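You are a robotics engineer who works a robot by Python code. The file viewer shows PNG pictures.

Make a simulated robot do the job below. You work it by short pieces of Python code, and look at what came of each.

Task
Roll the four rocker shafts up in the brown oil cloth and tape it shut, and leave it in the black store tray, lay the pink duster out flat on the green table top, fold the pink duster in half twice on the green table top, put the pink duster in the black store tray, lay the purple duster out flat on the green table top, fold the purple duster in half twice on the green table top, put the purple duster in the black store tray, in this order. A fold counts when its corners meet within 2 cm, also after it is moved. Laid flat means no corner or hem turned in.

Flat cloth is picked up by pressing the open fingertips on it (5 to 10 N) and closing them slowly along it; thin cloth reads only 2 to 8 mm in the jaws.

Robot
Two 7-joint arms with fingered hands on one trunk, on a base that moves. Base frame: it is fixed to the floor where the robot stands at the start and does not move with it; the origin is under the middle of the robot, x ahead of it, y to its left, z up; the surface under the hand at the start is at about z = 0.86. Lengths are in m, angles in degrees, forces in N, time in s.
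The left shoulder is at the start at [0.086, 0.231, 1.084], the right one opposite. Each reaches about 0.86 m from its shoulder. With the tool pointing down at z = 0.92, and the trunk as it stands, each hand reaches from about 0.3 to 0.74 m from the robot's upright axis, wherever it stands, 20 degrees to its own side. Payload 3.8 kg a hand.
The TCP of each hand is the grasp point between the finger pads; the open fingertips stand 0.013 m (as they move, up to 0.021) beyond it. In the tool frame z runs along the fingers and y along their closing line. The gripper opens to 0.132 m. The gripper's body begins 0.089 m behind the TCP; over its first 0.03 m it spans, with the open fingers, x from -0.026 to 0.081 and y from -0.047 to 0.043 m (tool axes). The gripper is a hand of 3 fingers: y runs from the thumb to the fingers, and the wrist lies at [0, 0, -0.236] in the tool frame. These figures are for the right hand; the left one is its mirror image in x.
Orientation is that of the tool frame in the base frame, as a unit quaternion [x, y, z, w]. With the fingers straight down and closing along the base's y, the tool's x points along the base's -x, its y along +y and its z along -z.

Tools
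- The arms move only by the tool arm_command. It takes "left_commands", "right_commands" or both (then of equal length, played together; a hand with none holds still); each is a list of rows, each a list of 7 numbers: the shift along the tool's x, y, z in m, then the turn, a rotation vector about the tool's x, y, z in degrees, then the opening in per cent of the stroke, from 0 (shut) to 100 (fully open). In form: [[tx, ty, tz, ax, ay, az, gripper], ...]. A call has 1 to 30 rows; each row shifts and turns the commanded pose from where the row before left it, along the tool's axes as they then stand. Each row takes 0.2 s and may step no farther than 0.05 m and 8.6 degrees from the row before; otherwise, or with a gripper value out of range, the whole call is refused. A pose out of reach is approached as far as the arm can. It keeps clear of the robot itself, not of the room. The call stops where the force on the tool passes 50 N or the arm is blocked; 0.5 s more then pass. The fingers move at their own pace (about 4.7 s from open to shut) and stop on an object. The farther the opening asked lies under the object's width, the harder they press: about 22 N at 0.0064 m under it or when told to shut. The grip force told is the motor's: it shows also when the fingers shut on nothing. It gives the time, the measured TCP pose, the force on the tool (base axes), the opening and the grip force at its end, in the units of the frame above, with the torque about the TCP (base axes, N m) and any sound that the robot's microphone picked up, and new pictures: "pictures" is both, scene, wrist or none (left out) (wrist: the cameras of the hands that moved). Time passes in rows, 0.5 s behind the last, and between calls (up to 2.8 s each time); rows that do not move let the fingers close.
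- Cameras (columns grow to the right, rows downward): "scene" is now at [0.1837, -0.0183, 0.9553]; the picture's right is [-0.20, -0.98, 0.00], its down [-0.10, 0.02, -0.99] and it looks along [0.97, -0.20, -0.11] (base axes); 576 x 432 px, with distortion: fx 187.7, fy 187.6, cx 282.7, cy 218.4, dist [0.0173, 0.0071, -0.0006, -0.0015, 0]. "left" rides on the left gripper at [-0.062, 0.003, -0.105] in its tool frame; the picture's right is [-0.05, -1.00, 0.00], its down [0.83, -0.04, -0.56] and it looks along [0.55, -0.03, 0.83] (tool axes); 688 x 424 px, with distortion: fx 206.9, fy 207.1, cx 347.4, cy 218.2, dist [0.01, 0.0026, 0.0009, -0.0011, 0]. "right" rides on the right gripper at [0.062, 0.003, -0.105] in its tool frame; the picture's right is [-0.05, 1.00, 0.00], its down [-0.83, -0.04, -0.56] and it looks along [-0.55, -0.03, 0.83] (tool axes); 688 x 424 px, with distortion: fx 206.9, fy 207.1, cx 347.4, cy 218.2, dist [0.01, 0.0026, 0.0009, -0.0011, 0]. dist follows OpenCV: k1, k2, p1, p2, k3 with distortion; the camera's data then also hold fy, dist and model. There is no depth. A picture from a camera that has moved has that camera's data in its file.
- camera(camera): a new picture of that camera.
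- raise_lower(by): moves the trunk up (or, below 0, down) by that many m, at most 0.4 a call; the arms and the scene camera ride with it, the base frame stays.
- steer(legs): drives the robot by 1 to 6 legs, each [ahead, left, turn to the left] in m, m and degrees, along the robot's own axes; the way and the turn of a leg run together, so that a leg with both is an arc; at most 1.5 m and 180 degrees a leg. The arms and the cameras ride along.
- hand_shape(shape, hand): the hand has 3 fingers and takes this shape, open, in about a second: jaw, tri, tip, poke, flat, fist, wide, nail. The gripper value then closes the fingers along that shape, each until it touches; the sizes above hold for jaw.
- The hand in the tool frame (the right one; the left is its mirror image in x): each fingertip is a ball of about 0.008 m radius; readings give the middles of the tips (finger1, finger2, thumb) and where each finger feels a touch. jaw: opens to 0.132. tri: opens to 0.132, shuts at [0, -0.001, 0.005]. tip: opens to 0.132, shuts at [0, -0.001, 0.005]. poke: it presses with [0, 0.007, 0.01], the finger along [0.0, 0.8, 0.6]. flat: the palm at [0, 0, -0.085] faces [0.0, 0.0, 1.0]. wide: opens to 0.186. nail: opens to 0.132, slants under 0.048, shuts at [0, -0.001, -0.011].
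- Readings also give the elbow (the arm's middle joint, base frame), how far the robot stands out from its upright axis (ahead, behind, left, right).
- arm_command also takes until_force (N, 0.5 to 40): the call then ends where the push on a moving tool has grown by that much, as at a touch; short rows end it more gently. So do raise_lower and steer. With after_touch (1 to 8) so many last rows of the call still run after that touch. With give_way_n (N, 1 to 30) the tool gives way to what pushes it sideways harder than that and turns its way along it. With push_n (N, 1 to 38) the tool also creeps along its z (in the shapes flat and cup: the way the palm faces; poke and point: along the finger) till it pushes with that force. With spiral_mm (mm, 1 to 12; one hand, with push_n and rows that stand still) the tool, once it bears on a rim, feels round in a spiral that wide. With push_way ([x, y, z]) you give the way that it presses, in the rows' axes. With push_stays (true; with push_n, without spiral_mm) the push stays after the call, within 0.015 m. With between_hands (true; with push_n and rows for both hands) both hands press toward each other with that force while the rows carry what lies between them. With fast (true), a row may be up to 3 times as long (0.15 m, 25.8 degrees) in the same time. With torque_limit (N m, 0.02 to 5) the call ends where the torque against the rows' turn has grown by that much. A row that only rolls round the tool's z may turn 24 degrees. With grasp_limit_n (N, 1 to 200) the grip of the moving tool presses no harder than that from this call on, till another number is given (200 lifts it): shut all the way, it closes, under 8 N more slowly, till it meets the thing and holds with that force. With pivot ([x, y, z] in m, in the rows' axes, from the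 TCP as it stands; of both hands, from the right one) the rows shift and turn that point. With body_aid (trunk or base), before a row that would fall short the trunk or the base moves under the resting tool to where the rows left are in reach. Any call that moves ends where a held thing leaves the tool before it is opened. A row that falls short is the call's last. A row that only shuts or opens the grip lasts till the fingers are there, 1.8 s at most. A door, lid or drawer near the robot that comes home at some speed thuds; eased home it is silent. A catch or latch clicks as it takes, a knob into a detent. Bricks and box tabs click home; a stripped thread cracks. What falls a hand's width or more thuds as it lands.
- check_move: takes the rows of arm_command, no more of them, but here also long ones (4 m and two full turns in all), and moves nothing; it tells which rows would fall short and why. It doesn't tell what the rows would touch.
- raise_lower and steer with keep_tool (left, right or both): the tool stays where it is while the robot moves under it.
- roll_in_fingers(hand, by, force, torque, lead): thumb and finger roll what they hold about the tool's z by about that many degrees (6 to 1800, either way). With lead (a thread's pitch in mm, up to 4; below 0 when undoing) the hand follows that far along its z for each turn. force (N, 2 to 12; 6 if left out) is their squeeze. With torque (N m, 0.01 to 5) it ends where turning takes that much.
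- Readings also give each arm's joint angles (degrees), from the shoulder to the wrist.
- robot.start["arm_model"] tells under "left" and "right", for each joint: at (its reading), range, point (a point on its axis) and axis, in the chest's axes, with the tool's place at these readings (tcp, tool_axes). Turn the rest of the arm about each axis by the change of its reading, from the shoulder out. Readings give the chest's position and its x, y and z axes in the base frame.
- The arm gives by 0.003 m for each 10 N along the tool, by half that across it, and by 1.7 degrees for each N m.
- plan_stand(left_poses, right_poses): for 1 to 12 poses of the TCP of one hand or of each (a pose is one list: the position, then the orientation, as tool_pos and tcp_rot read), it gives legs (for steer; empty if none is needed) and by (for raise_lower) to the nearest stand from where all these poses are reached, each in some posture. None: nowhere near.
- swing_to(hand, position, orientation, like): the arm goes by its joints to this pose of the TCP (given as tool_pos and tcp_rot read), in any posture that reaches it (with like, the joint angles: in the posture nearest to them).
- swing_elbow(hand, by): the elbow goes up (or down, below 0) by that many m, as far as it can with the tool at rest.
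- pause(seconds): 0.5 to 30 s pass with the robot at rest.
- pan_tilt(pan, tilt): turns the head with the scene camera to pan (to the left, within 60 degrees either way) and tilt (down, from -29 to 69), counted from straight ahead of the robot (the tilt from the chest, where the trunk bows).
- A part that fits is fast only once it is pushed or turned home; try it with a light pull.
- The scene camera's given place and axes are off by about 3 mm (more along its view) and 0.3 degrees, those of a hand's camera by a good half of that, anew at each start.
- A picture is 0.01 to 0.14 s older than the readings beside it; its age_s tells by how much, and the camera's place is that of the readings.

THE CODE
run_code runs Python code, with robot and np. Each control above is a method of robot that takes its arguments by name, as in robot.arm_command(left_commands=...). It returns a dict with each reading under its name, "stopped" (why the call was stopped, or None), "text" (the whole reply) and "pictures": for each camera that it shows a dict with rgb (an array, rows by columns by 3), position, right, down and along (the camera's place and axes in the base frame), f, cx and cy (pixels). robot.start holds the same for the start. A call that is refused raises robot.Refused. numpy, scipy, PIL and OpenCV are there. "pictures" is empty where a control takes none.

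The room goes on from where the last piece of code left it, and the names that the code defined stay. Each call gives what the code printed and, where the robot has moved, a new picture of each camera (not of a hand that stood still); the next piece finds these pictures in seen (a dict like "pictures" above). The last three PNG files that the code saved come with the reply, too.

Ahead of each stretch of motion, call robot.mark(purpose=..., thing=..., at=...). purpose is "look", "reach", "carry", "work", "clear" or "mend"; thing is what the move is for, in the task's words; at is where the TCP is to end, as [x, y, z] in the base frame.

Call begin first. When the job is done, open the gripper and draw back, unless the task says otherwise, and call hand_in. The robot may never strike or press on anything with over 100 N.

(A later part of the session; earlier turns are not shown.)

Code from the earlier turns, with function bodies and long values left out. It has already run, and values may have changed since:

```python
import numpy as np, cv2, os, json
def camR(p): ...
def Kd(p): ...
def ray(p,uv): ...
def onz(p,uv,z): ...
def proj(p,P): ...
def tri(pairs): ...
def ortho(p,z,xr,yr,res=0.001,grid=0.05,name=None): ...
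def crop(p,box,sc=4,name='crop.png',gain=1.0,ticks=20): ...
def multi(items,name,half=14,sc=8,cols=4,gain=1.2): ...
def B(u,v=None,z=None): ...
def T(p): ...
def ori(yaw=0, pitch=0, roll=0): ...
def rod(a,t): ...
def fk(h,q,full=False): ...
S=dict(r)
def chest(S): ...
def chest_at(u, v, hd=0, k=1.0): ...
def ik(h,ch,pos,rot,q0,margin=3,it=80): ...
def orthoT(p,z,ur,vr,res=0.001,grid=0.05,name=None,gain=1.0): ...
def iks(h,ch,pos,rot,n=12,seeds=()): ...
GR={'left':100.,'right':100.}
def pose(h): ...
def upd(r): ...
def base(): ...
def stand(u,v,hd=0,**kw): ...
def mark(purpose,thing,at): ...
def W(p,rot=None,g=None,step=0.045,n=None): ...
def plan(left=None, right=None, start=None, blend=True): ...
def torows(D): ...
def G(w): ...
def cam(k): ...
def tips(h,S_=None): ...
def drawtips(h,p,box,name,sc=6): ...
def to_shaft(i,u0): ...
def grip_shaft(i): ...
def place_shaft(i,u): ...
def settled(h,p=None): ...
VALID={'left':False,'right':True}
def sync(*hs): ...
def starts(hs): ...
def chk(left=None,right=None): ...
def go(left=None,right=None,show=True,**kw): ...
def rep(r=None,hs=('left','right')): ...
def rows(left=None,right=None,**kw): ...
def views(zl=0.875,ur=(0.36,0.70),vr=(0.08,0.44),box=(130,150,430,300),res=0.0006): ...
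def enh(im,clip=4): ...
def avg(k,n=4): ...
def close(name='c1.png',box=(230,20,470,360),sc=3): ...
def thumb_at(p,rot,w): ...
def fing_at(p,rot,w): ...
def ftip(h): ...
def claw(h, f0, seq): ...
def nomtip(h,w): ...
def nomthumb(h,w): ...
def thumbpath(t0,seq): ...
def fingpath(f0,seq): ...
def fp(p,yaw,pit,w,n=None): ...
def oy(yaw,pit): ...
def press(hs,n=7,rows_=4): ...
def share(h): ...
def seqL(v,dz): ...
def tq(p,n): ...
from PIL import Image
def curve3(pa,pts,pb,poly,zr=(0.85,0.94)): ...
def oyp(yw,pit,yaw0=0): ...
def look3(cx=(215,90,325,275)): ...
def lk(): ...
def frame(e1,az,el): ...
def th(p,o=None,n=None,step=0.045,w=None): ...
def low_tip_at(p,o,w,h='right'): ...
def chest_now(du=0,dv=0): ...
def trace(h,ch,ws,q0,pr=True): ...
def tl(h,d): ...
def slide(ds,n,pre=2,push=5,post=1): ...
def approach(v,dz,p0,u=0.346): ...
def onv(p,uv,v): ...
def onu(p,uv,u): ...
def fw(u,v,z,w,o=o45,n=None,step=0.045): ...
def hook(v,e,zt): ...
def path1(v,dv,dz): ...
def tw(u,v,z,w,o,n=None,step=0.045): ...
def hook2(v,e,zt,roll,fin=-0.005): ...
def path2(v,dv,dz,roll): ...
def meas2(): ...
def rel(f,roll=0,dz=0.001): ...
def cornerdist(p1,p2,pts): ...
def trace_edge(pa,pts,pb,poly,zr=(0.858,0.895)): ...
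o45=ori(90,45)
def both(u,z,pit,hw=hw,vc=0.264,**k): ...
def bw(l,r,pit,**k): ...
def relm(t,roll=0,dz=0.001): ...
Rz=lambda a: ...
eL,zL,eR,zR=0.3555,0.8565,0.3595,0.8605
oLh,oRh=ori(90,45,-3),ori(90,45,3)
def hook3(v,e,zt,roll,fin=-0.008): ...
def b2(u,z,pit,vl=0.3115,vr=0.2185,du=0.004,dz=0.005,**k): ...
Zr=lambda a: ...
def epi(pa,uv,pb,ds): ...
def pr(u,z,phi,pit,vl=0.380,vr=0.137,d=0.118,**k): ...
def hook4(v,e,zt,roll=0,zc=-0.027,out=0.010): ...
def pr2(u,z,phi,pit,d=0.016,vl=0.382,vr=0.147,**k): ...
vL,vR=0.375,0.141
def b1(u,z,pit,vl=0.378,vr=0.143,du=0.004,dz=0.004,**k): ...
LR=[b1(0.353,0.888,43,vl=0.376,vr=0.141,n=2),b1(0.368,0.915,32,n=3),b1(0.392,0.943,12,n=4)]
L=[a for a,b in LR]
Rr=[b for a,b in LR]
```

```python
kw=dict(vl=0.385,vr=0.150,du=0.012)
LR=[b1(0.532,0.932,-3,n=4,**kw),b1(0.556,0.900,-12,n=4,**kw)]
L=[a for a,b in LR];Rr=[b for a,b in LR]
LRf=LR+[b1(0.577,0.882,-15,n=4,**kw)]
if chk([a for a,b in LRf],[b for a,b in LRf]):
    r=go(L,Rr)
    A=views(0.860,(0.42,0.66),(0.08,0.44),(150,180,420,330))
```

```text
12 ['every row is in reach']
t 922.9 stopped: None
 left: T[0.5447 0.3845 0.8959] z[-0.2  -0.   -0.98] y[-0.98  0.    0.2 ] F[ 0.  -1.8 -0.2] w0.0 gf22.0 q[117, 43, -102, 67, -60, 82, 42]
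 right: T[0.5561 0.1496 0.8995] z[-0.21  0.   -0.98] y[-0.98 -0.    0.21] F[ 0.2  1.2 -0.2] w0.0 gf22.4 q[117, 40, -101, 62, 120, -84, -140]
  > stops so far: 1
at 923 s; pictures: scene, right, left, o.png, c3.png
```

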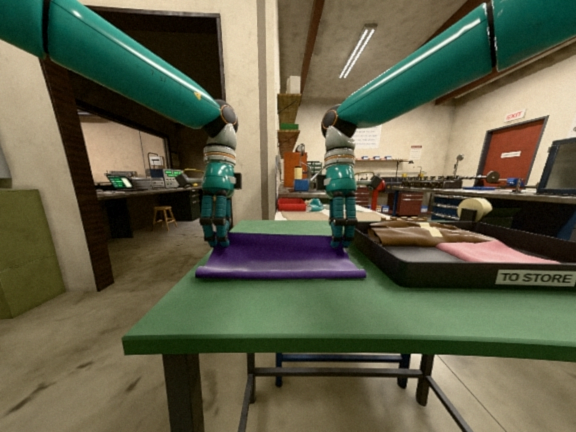

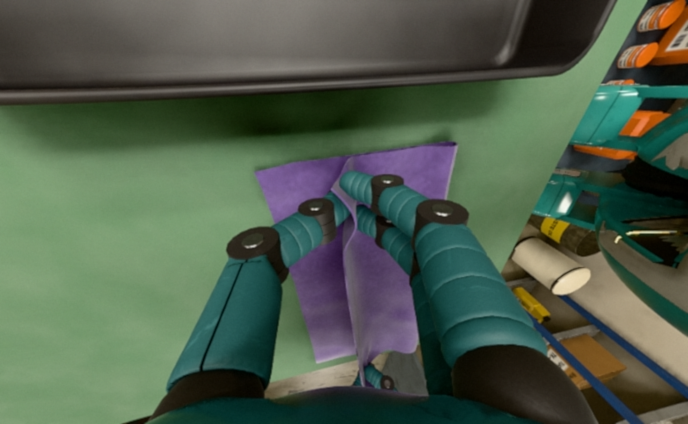

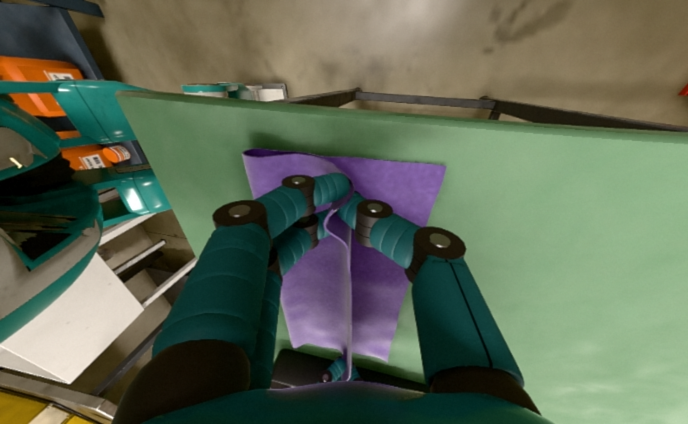

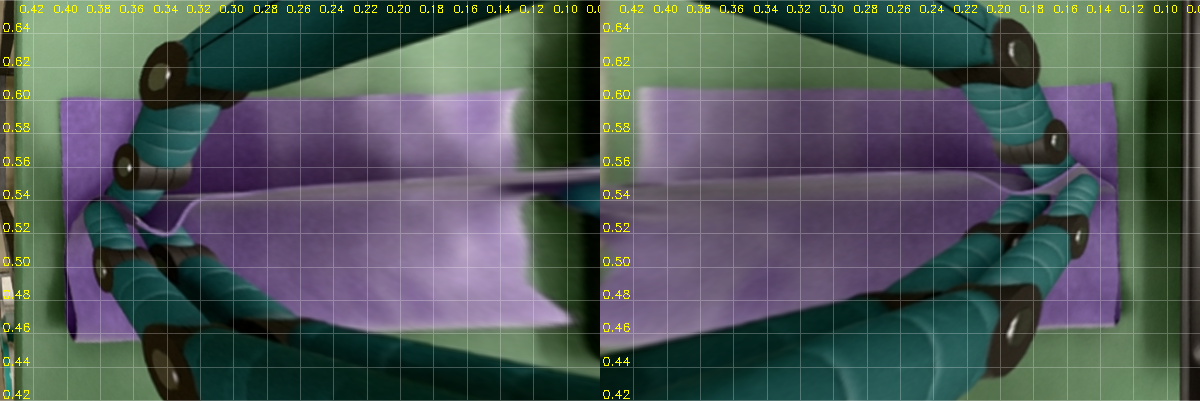

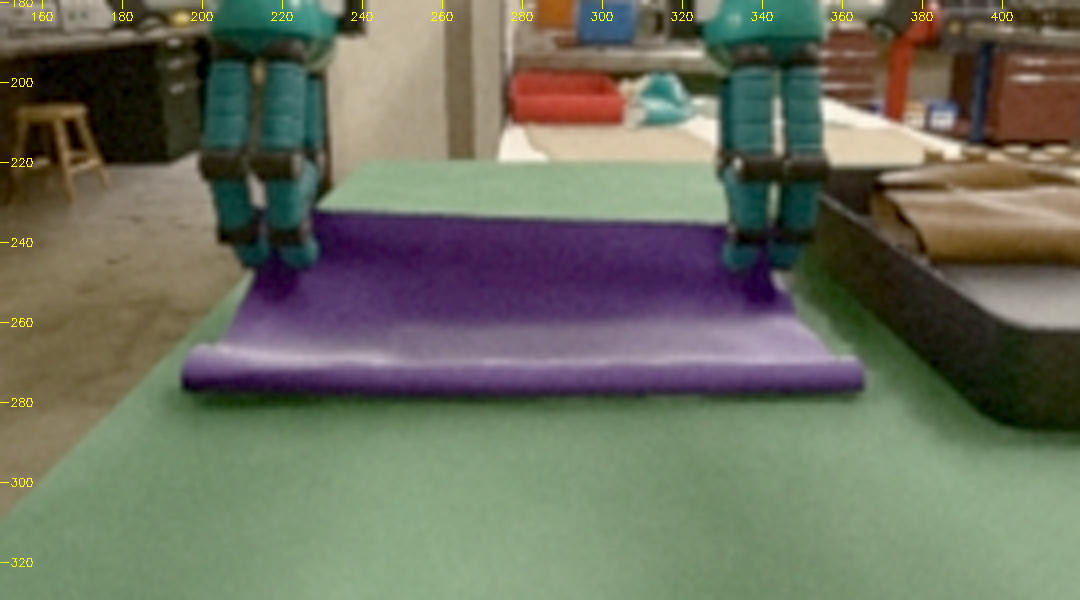

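```python
kw=dict(vl=0.3845,vr=0.1505,du=0.010)
LR=[b1(0.566,0.898,-14,n=3,**kw),b1(0.574,0.883,-15,n=4,**kw)]
r=go([a for a,b in LR],[b for a,b in LR])
A=views(0.860,(0.42,0.66),(0.08,0.44),(150,180,420,330))
```

```text
t 924.9 stopped: None
 left: T[0.5644 0.3841 0.8787] z[-0.25 -0.   -0.97] y[-0.97  0.    0.25] F[ 0.3 -1.5 -0.1] w0.0 gf22.1 q[114, 36, -102, 54, -59, 86, 35]
 right: T[0.5736 0.1505 0.8829] z[-0.26 -0.   -0.97] y[-0.97  0.    0.26] F[0.1 0.7 0.4] w0.0 gf22.4 q[114, 33, -100, 48, 121, -89, -146]
  > stops so far: 1
at 925 s; pictures: scene, right, left, o.png, c3.png
```

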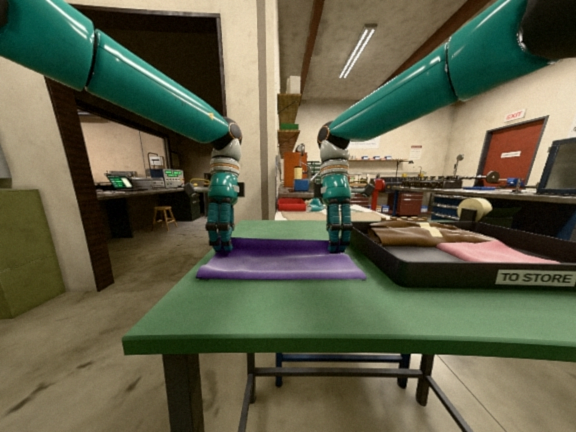

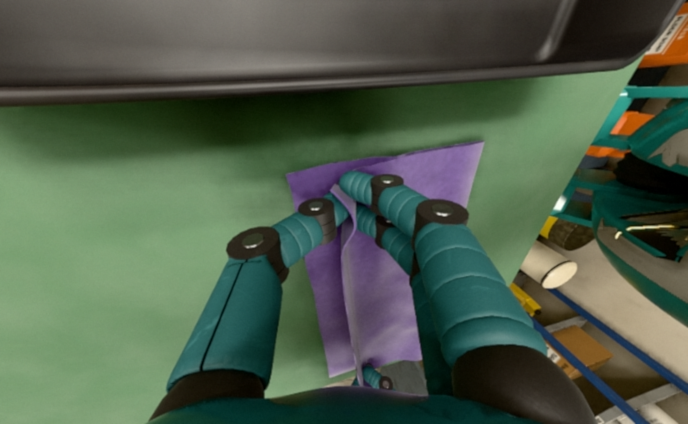

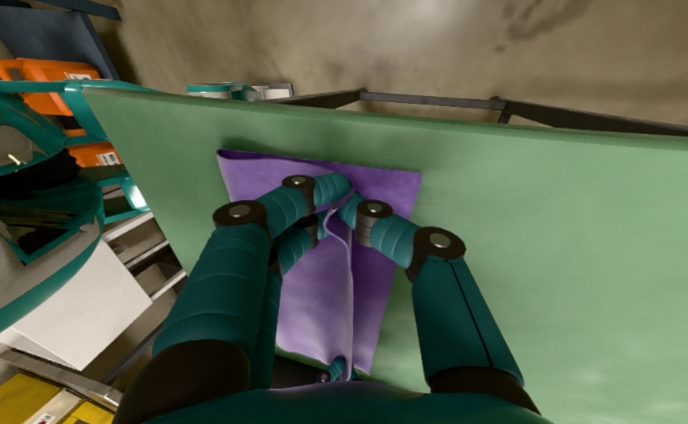

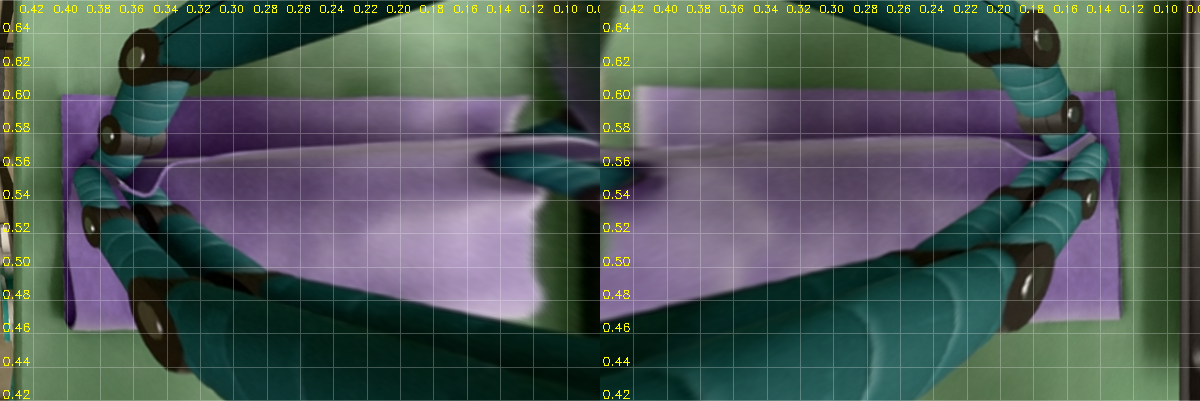

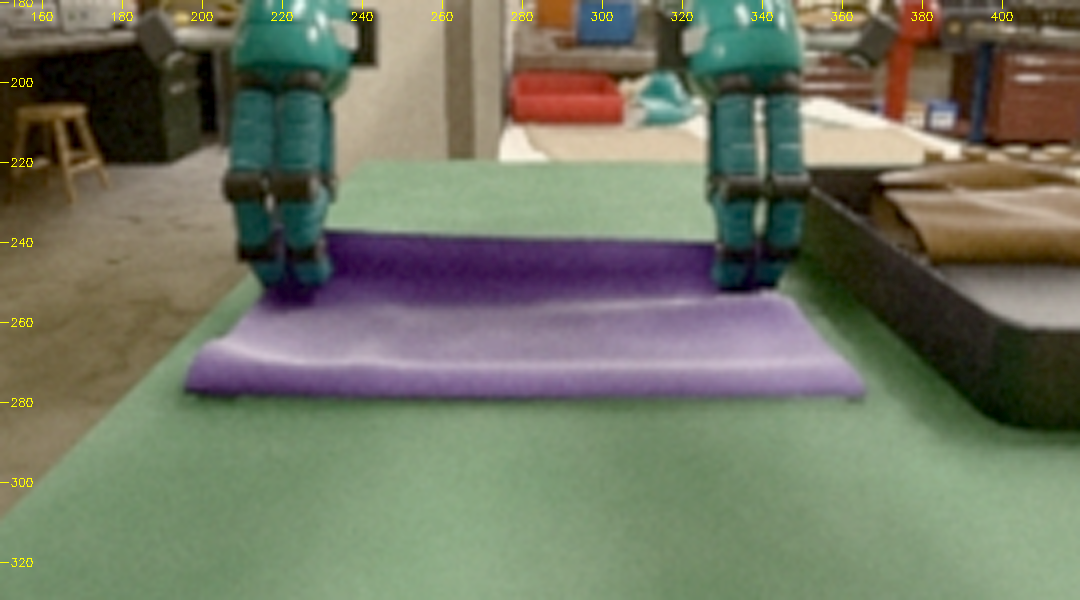

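```python
fL=ftip('left')[0]+[0.002,0,0];fR=ftip('right')[0]+[0.001,0,0]
mark('clear','purple duster',(0.60,0.15,0.886))
r=go(rel(fL),rel(fR))
A=views(0.861,(0.42,0.66),(0.08,0.44),(150,180,420,330))
```

```text
t 927.5 stopped: None
 left: T[0.5875 0.3834 0.8812] z[-0.04 -0.   -1.  ] y[-1.    0.    0.04] F[-0.1 -0.4 -0.3] w0.0462 gf0.2 q[117, 42, -103, 66, -66, 74, 43]
 right: T[0.598  0.1502 0.8835] z[-0.04  0.   -1.  ] y[-1.    0.    0.04] F[ 0.1 -0.7 -0.4] w0.0455 gf0.1 q[117, 39, -103, 61, 115, -75, -139]
  > stops so far: 1
at 928 s; pictures: scene, right, left, o.png, c3.png
```

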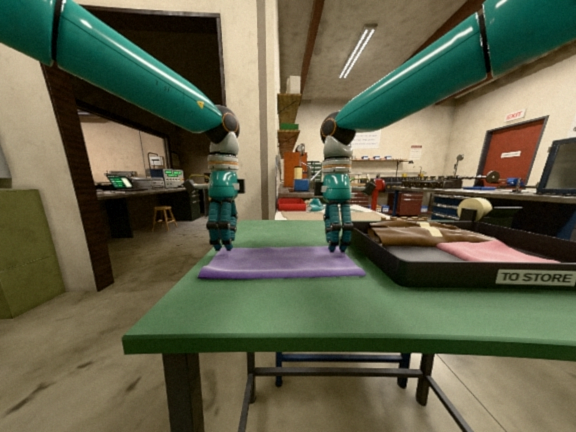

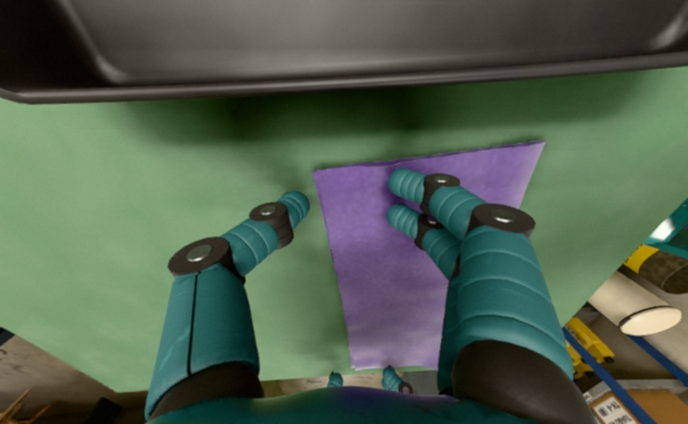

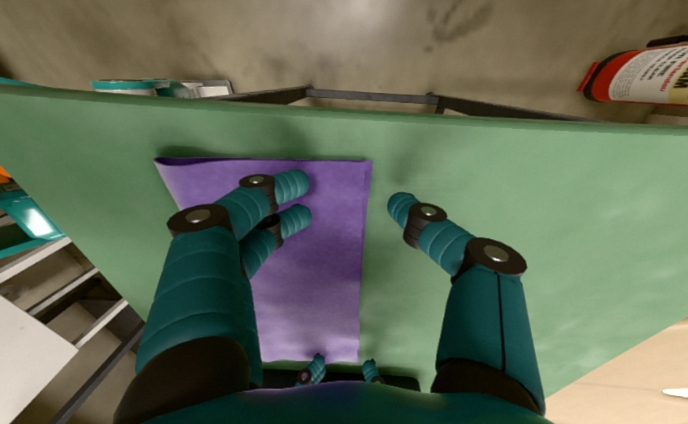

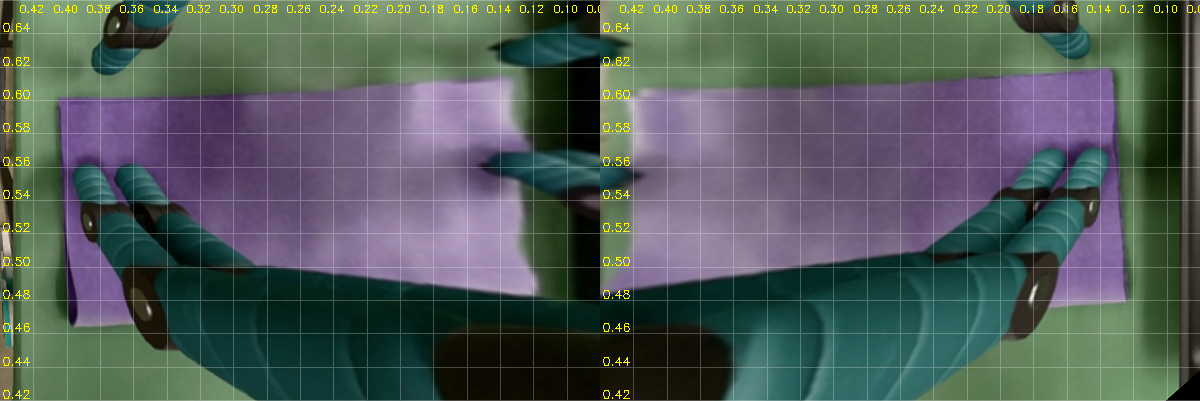

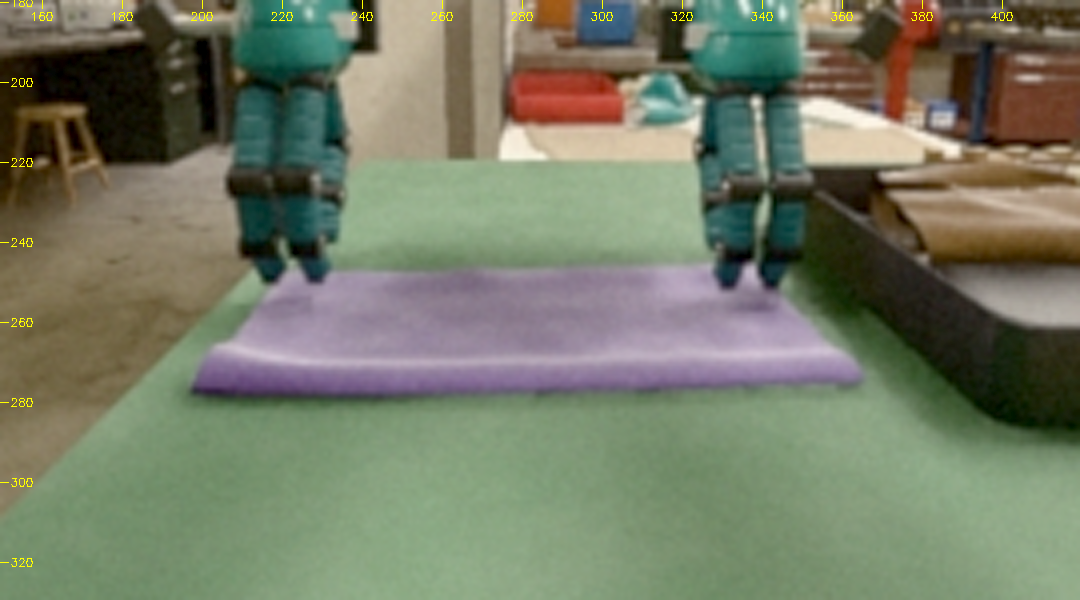

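```python
a=crop(avg('left',3),(330,145,400,200),8,None,1.4,10);b=crop(avg('right',3),(295,150,365,205),8,None,1.4,10)
Image.fromarray(np.hstack([a,b])).save('c1.png')
sync('left','right')
oL=ori(2.4,0,0.6)
L=[W((0.585,0.378,0.915),ori(82,0),G(0.07),n=2),W((0.55,0.295,0.925),ori(25,0),G(0.118)),W((0.5385,0.264,0.895),oL,G(0.118),n=4),W((0.5385,0.264,0.875),oL,G(0.118),n=3)]
Rr=[W((0.595,0.146,0.93),ori(90,4),G(0.066),n=2),W((0.51,0.09,0.975),ori(90,26),G(0.066)),W((0.475,0.08,0.975),ori(90,36),None,n=4),W(None,None,None,n=3)]
mark('reach','purple duster',(0.5385,0.264,0.870))
if chk(L,Rr):
    r=go(L,Rr)
    F0=np.array(S['left_contact_force']);T0=np.array(S['left_wrist_torque'])
    r=press(['left'],5,5);print(T(tips('left')),np.array(S['left_contact_force'])-F0,T(np.array(S['left_wrist_torque'])-T0))
```

```text
17 ['every row is in reach']
t 931.4 stopped: None
 left: T[0.5385 0.2643 0.8748] z[ 0.    0.01 -1.  ] y[-0.04  1.    0.01] F[-0.1 -0.5  0. ] w0.118 gf0.1 q[116, 31, -95, 72, -75, 75, -26]
 right: T[0.4746 0.0803 0.9744] z[ 0.59  0.   -0.81] y[-0.81  0.   -0.59] F[ 0.5 -0.5 -0.3] w0.0655 gf0.2 q[135, 76, -112, 137, 62, -64, -83]
  > stops so far: 1
t 932.5 stopped: None
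 left: T[0.5387 0.2642 0.8695] z[ 0.  0. -1.] y[-0.04  1.    0.  ] F[-0.5  0.   4.6] w0.118 gf0.1 q[116, 31, -95, 72, -76, 74, -26]
  > stops so far: 1
[[0.54799302 0.33042924 0.86489221]
 [0.5241542  0.33080973 0.86535667]
 [0.54177545 0.19483676 0.86541421]] [-0.3  0.6  4.6] [-0.13494138  0.01705359 -0.01      ]
at 933 s; pictures: scene, right, left, c1.png
```

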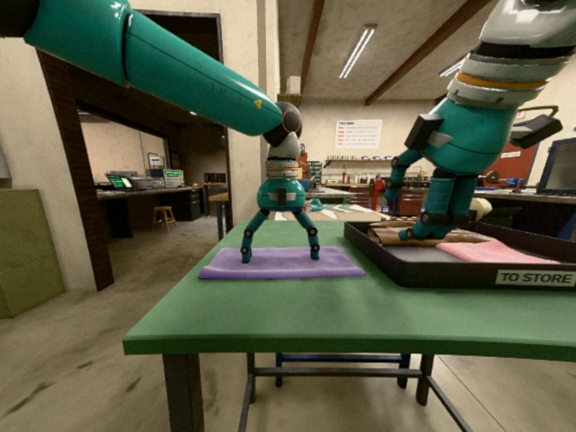

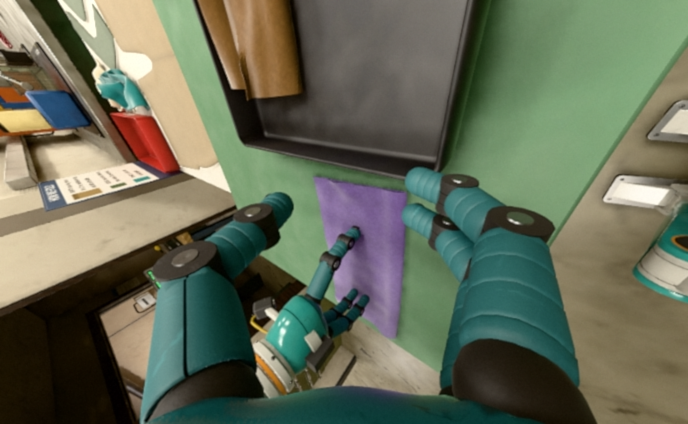

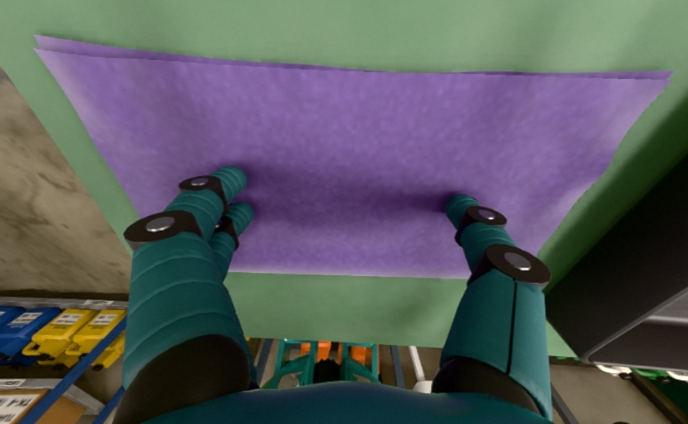

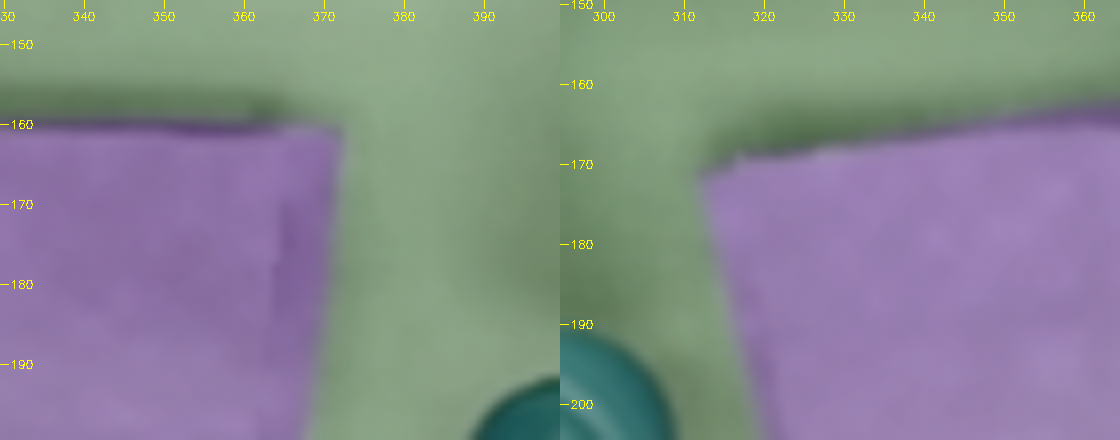

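```python
sync('left');p0,q0=pose('left')
mark('work','purple duster',(0.470,0.264,0.870))
L=[W((0.525,0.270,p0[2]),Rz(25)*q0,None,n=5),W((0.470,0.264,p0[2]),Rz(88.5)*q0,None,n=12),W(None,None,None,n=1)]
r=go(L,None,push_n=5)
A=views(0.860,(0.30,0.64),(0.12,0.40),(170,200,420,380))
```

```text
t 936.5 stopped: None
 left: T[0.4705 0.2638 0.8698] z[-0.01  0.01 -1.  ] y[-1.   -0.01  0.01] F[ 0.5 -0.   3.2] w0.1177 gf0.0 q[121, 36, -101, 90, -74, 68, 75]
  > stops so far: 1
at 937 s; pictures: scene, left, o.png, c3.png
```

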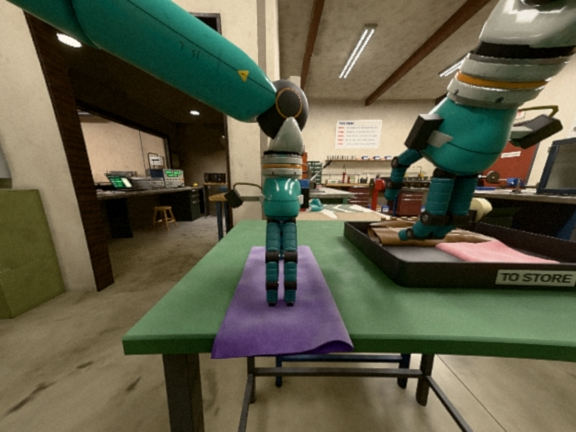

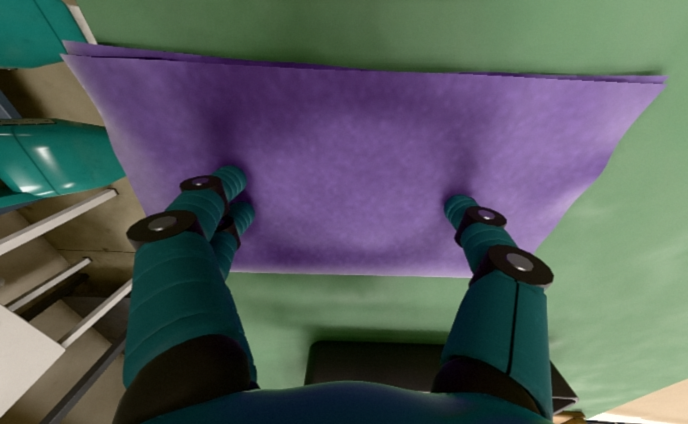

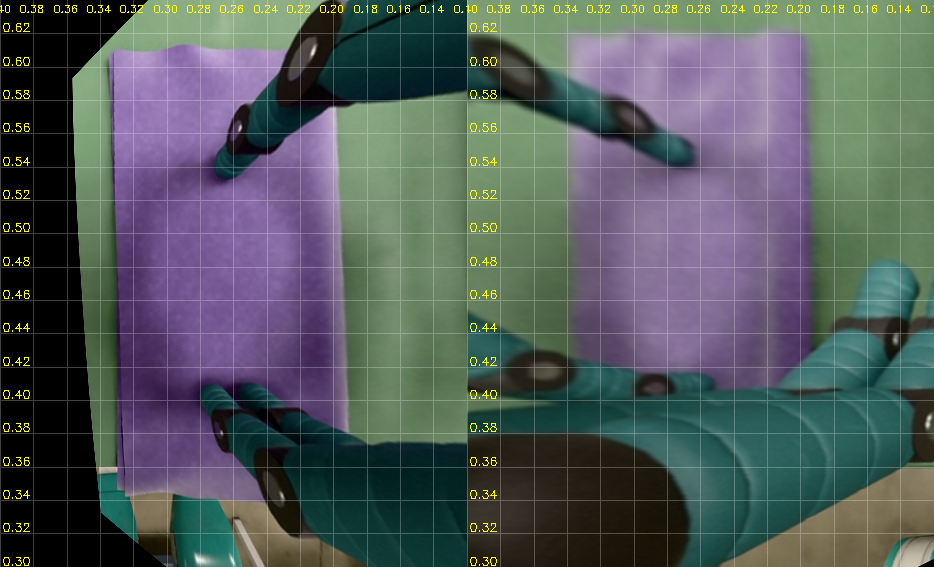

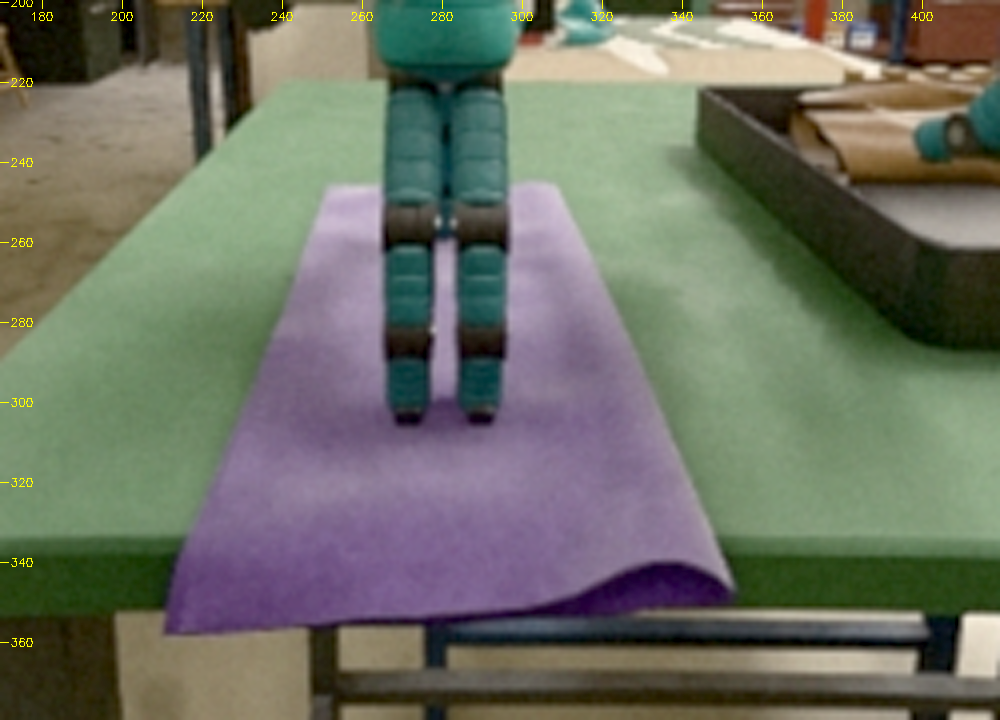

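```python
sync('left','right')
vL,vR=0.306,0.215
mark('reach','purple duster',(0.35,vL,0.875))
L=[W((0.470,0.268,0.905),ori(90,3),G(0.10),n=3),W((0.49,0.30,0.945),ori(90,26,-3),G(0.066))]
Rr=[W(None,None,None,n=3),W((0.475,0.15,0.955),ori(90,38,3),None)]
if chk(L,Rr):
    r=go(L,Rr,show=False)
    r=stand(-0.119,0.262);VALID['left']=VALID['right']=False;sync('left','right')
    L=[fw(eL-0.042,vL,zL+0.040,0.066,oLh),fw(eL-0.044,vL,zL+0.012,0.066,oLh,n=2)]
    Rr=[fw(eR-0.042,vR,zR+0.040,0.066,oRh),fw(eR-0.044,vR,zR+0.012,0.066,oRh,n=2)]
    if chk(L,Rr):
        r=go(L,Rr)
        A=views(0.859,(0.30,0.64),(0.12,0.40),(190,190,400,330))
```

```text
6 ['every row is in reach']
base (array([-0.1197,  0.2618]), np.float64(-0.4))
5 ['every row is in reach']
t 942.6 stopped: None
 left: T[0.3368 0.3075 0.9012] z[ 0.71 -0.04 -0.71] y[-0.71 -0.04 -0.71] F[ 0.2 -1.   0.1] w0.0651 gf0.1 q[128, 39, -114, 134, -137, 78, 138]
 right: T[0.3405 0.2141 0.9049] z[ 0.71  0.04 -0.71] y[-0.71  0.03 -0.71] F[ 0.2 -0.8 -0.1] w0.0655 gf0.1 q[124, 42, -109, 134, 43, -81, -47]
  > stops so far: 1
at 943 s; pictures: scene, right, left, o.png, c3.png
```

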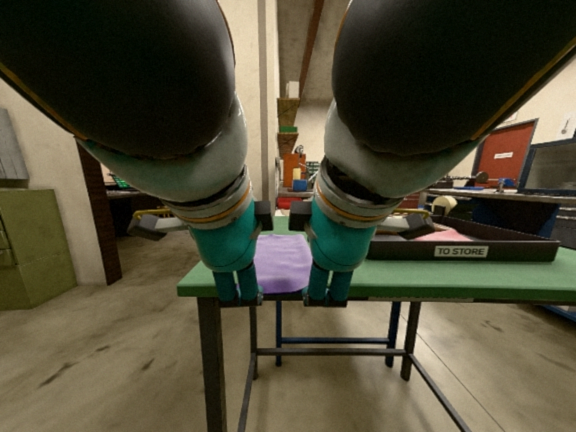

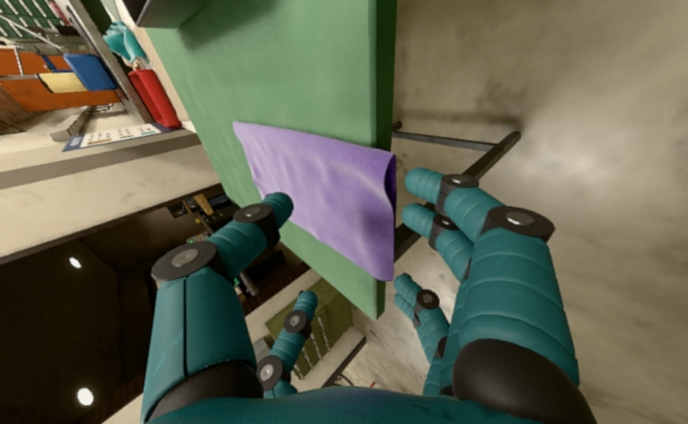

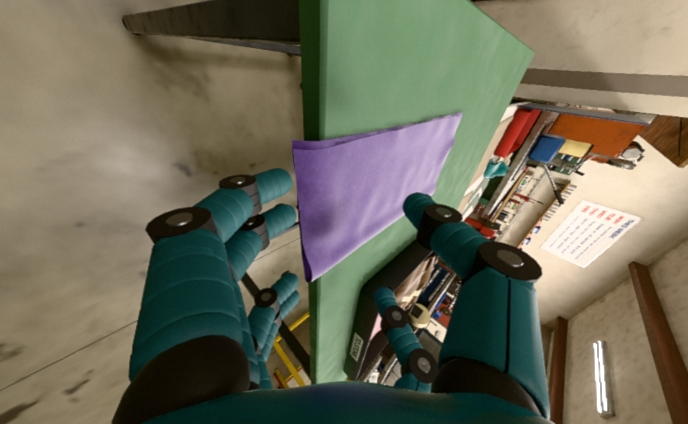

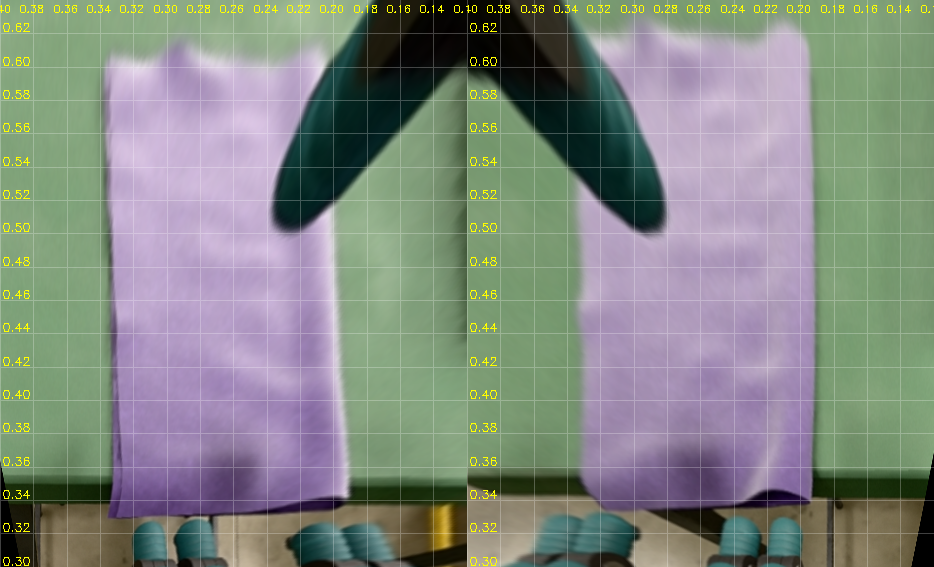

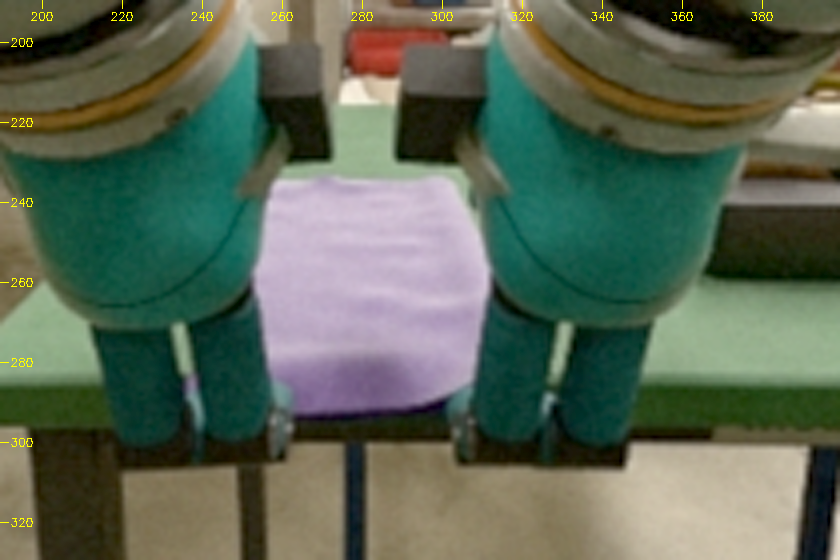

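```python
import inspect
print(pose('left'),pose('right'),base())
```

```text
(array([0.33684893, 0.30749291, 0.9012    ]), Rotation.from_matrix(array([[-0.17368536, -0.70165099,  0.6910277 ],
                            [-0.98344011,  0.08669719, -0.15915134],
                            [ 0.05175853, -0.70722662, -0.70508976]]))) (array([0.3404557 , 0.21412267, 0.9049    ]), Rotation.from_matrix(array([[-0.16956677, -0.69185978,  0.70183841],
                            [-0.98421449,  0.15550834, -0.08449254],
                            [-0.05068473, -0.70508666, -0.70730747]]))) (array([-0.1199,  0.2619]), np.float64(-0.4))
at 943 s; pictures: none, as the robot has not moved
```

```python
A=views(0.862,ur=(0.30,0.66),vr=(0.10,0.42))
Image.fromarray(np.vstack([A['left']['rgb'],A['right']['rgb']])).resize((1032,1272)).save('w.png')
print(ftip('left'),ftip('right'),GR,VALID)
```

```text
(array([0.31203856, 0.30569623, 0.86943099]), array([0.36891203, 0.30845123, 0.92866815])) (array([0.31568766, 0.21538917, 0.87197698]), array([0.37295806, 0.21280183, 0.9323201 ])) {'left': 50.0, 'right': 50.0} {'left': True, 'right': True}
at 943 s; pictures: o.png, c3.png, w.png
```

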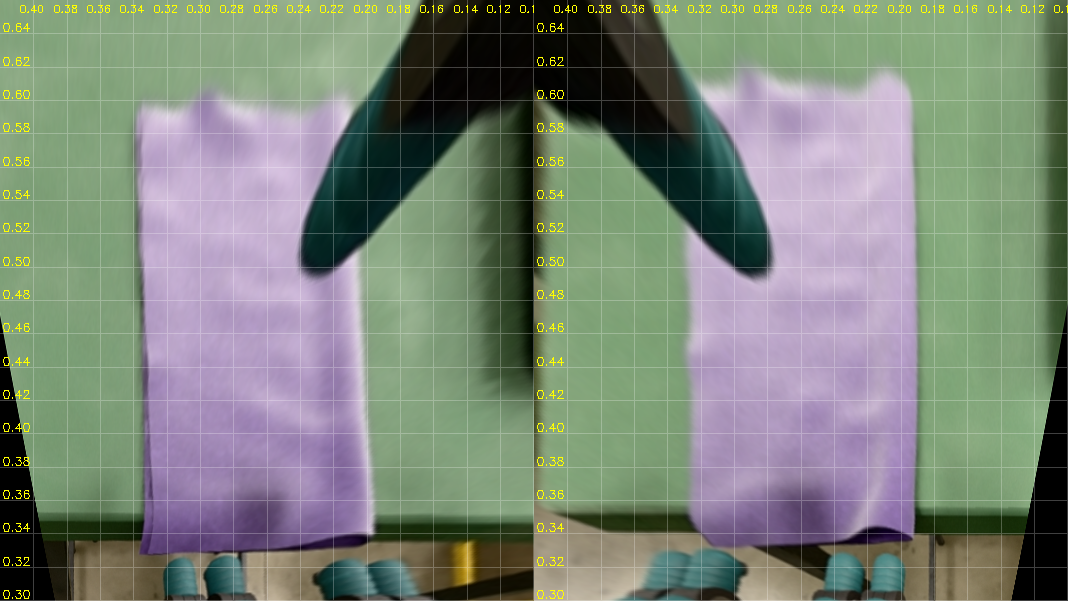

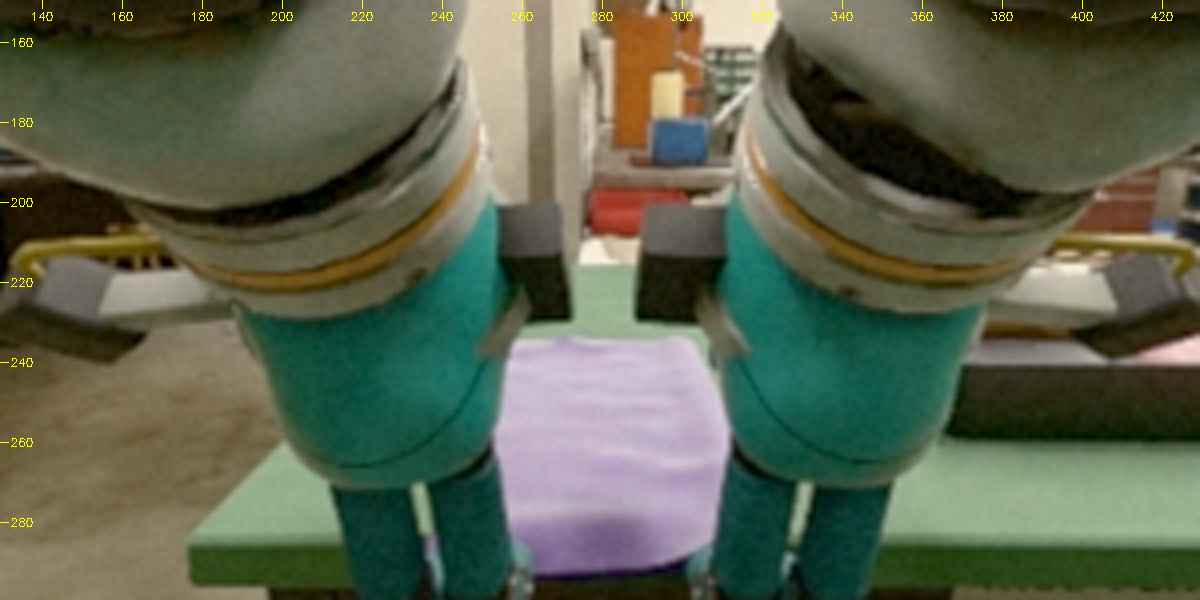

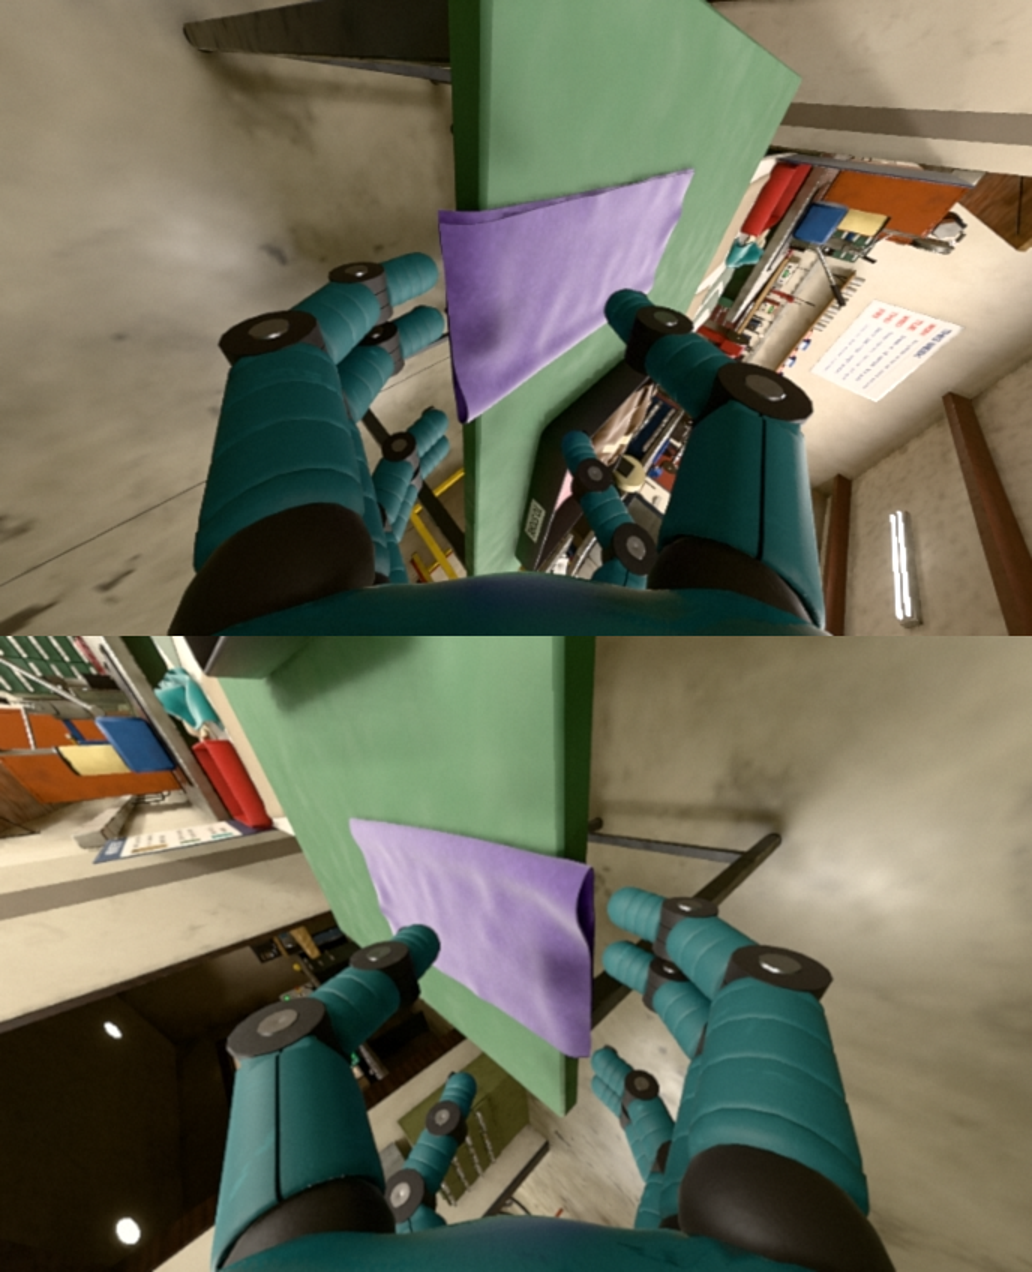

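```python
hl=hook3(0.307,eL,zL,-3);hr=hook3(0.216,eR,zR,3)
mark('reach','near corners of the purple duster',(0.35,0.26,0.865))
r=go(hl[:3],hr[:3])
A={k:cam(k) for k in('left','right')}
Image.fromarray(np.vstack([A['left']['rgb'],A['right']['rgb']])).resize((1032,1272)).save('w.png')
print(ftip('left'),ftip('right'))
```

```text
t 944.4 stopped: None
 left: T[0.3674 0.3077 0.8549] z[ 0.71 -0.04 -0.7 ] y[-0.71 -0.04 -0.71] F[-0.1 -0.6 -0.2] w0.0573 gf0.1 q[122, 37, -117, 127, -144, 75, 137]
 right: T[0.3704 0.2146 0.8586] z[ 0.71  0.04 -0.71] y[-0.71  0.04 -0.7 ] F[ 0.  -0.6 -0.2] w0.0573 gf0.0 q[118, 40, -112, 127, 36, -77, -48]
  > stops so far: 1
(array([0.34481471, 0.3057986 , 0.82526256]), array([0.39765675, 0.30906165, 0.87902486])) (array([0.34763926, 0.21596029, 0.82929069]), array([0.39959622, 0.21354922, 0.88214564]))
at 944 s; pictures: scene, right, left, w.png
```

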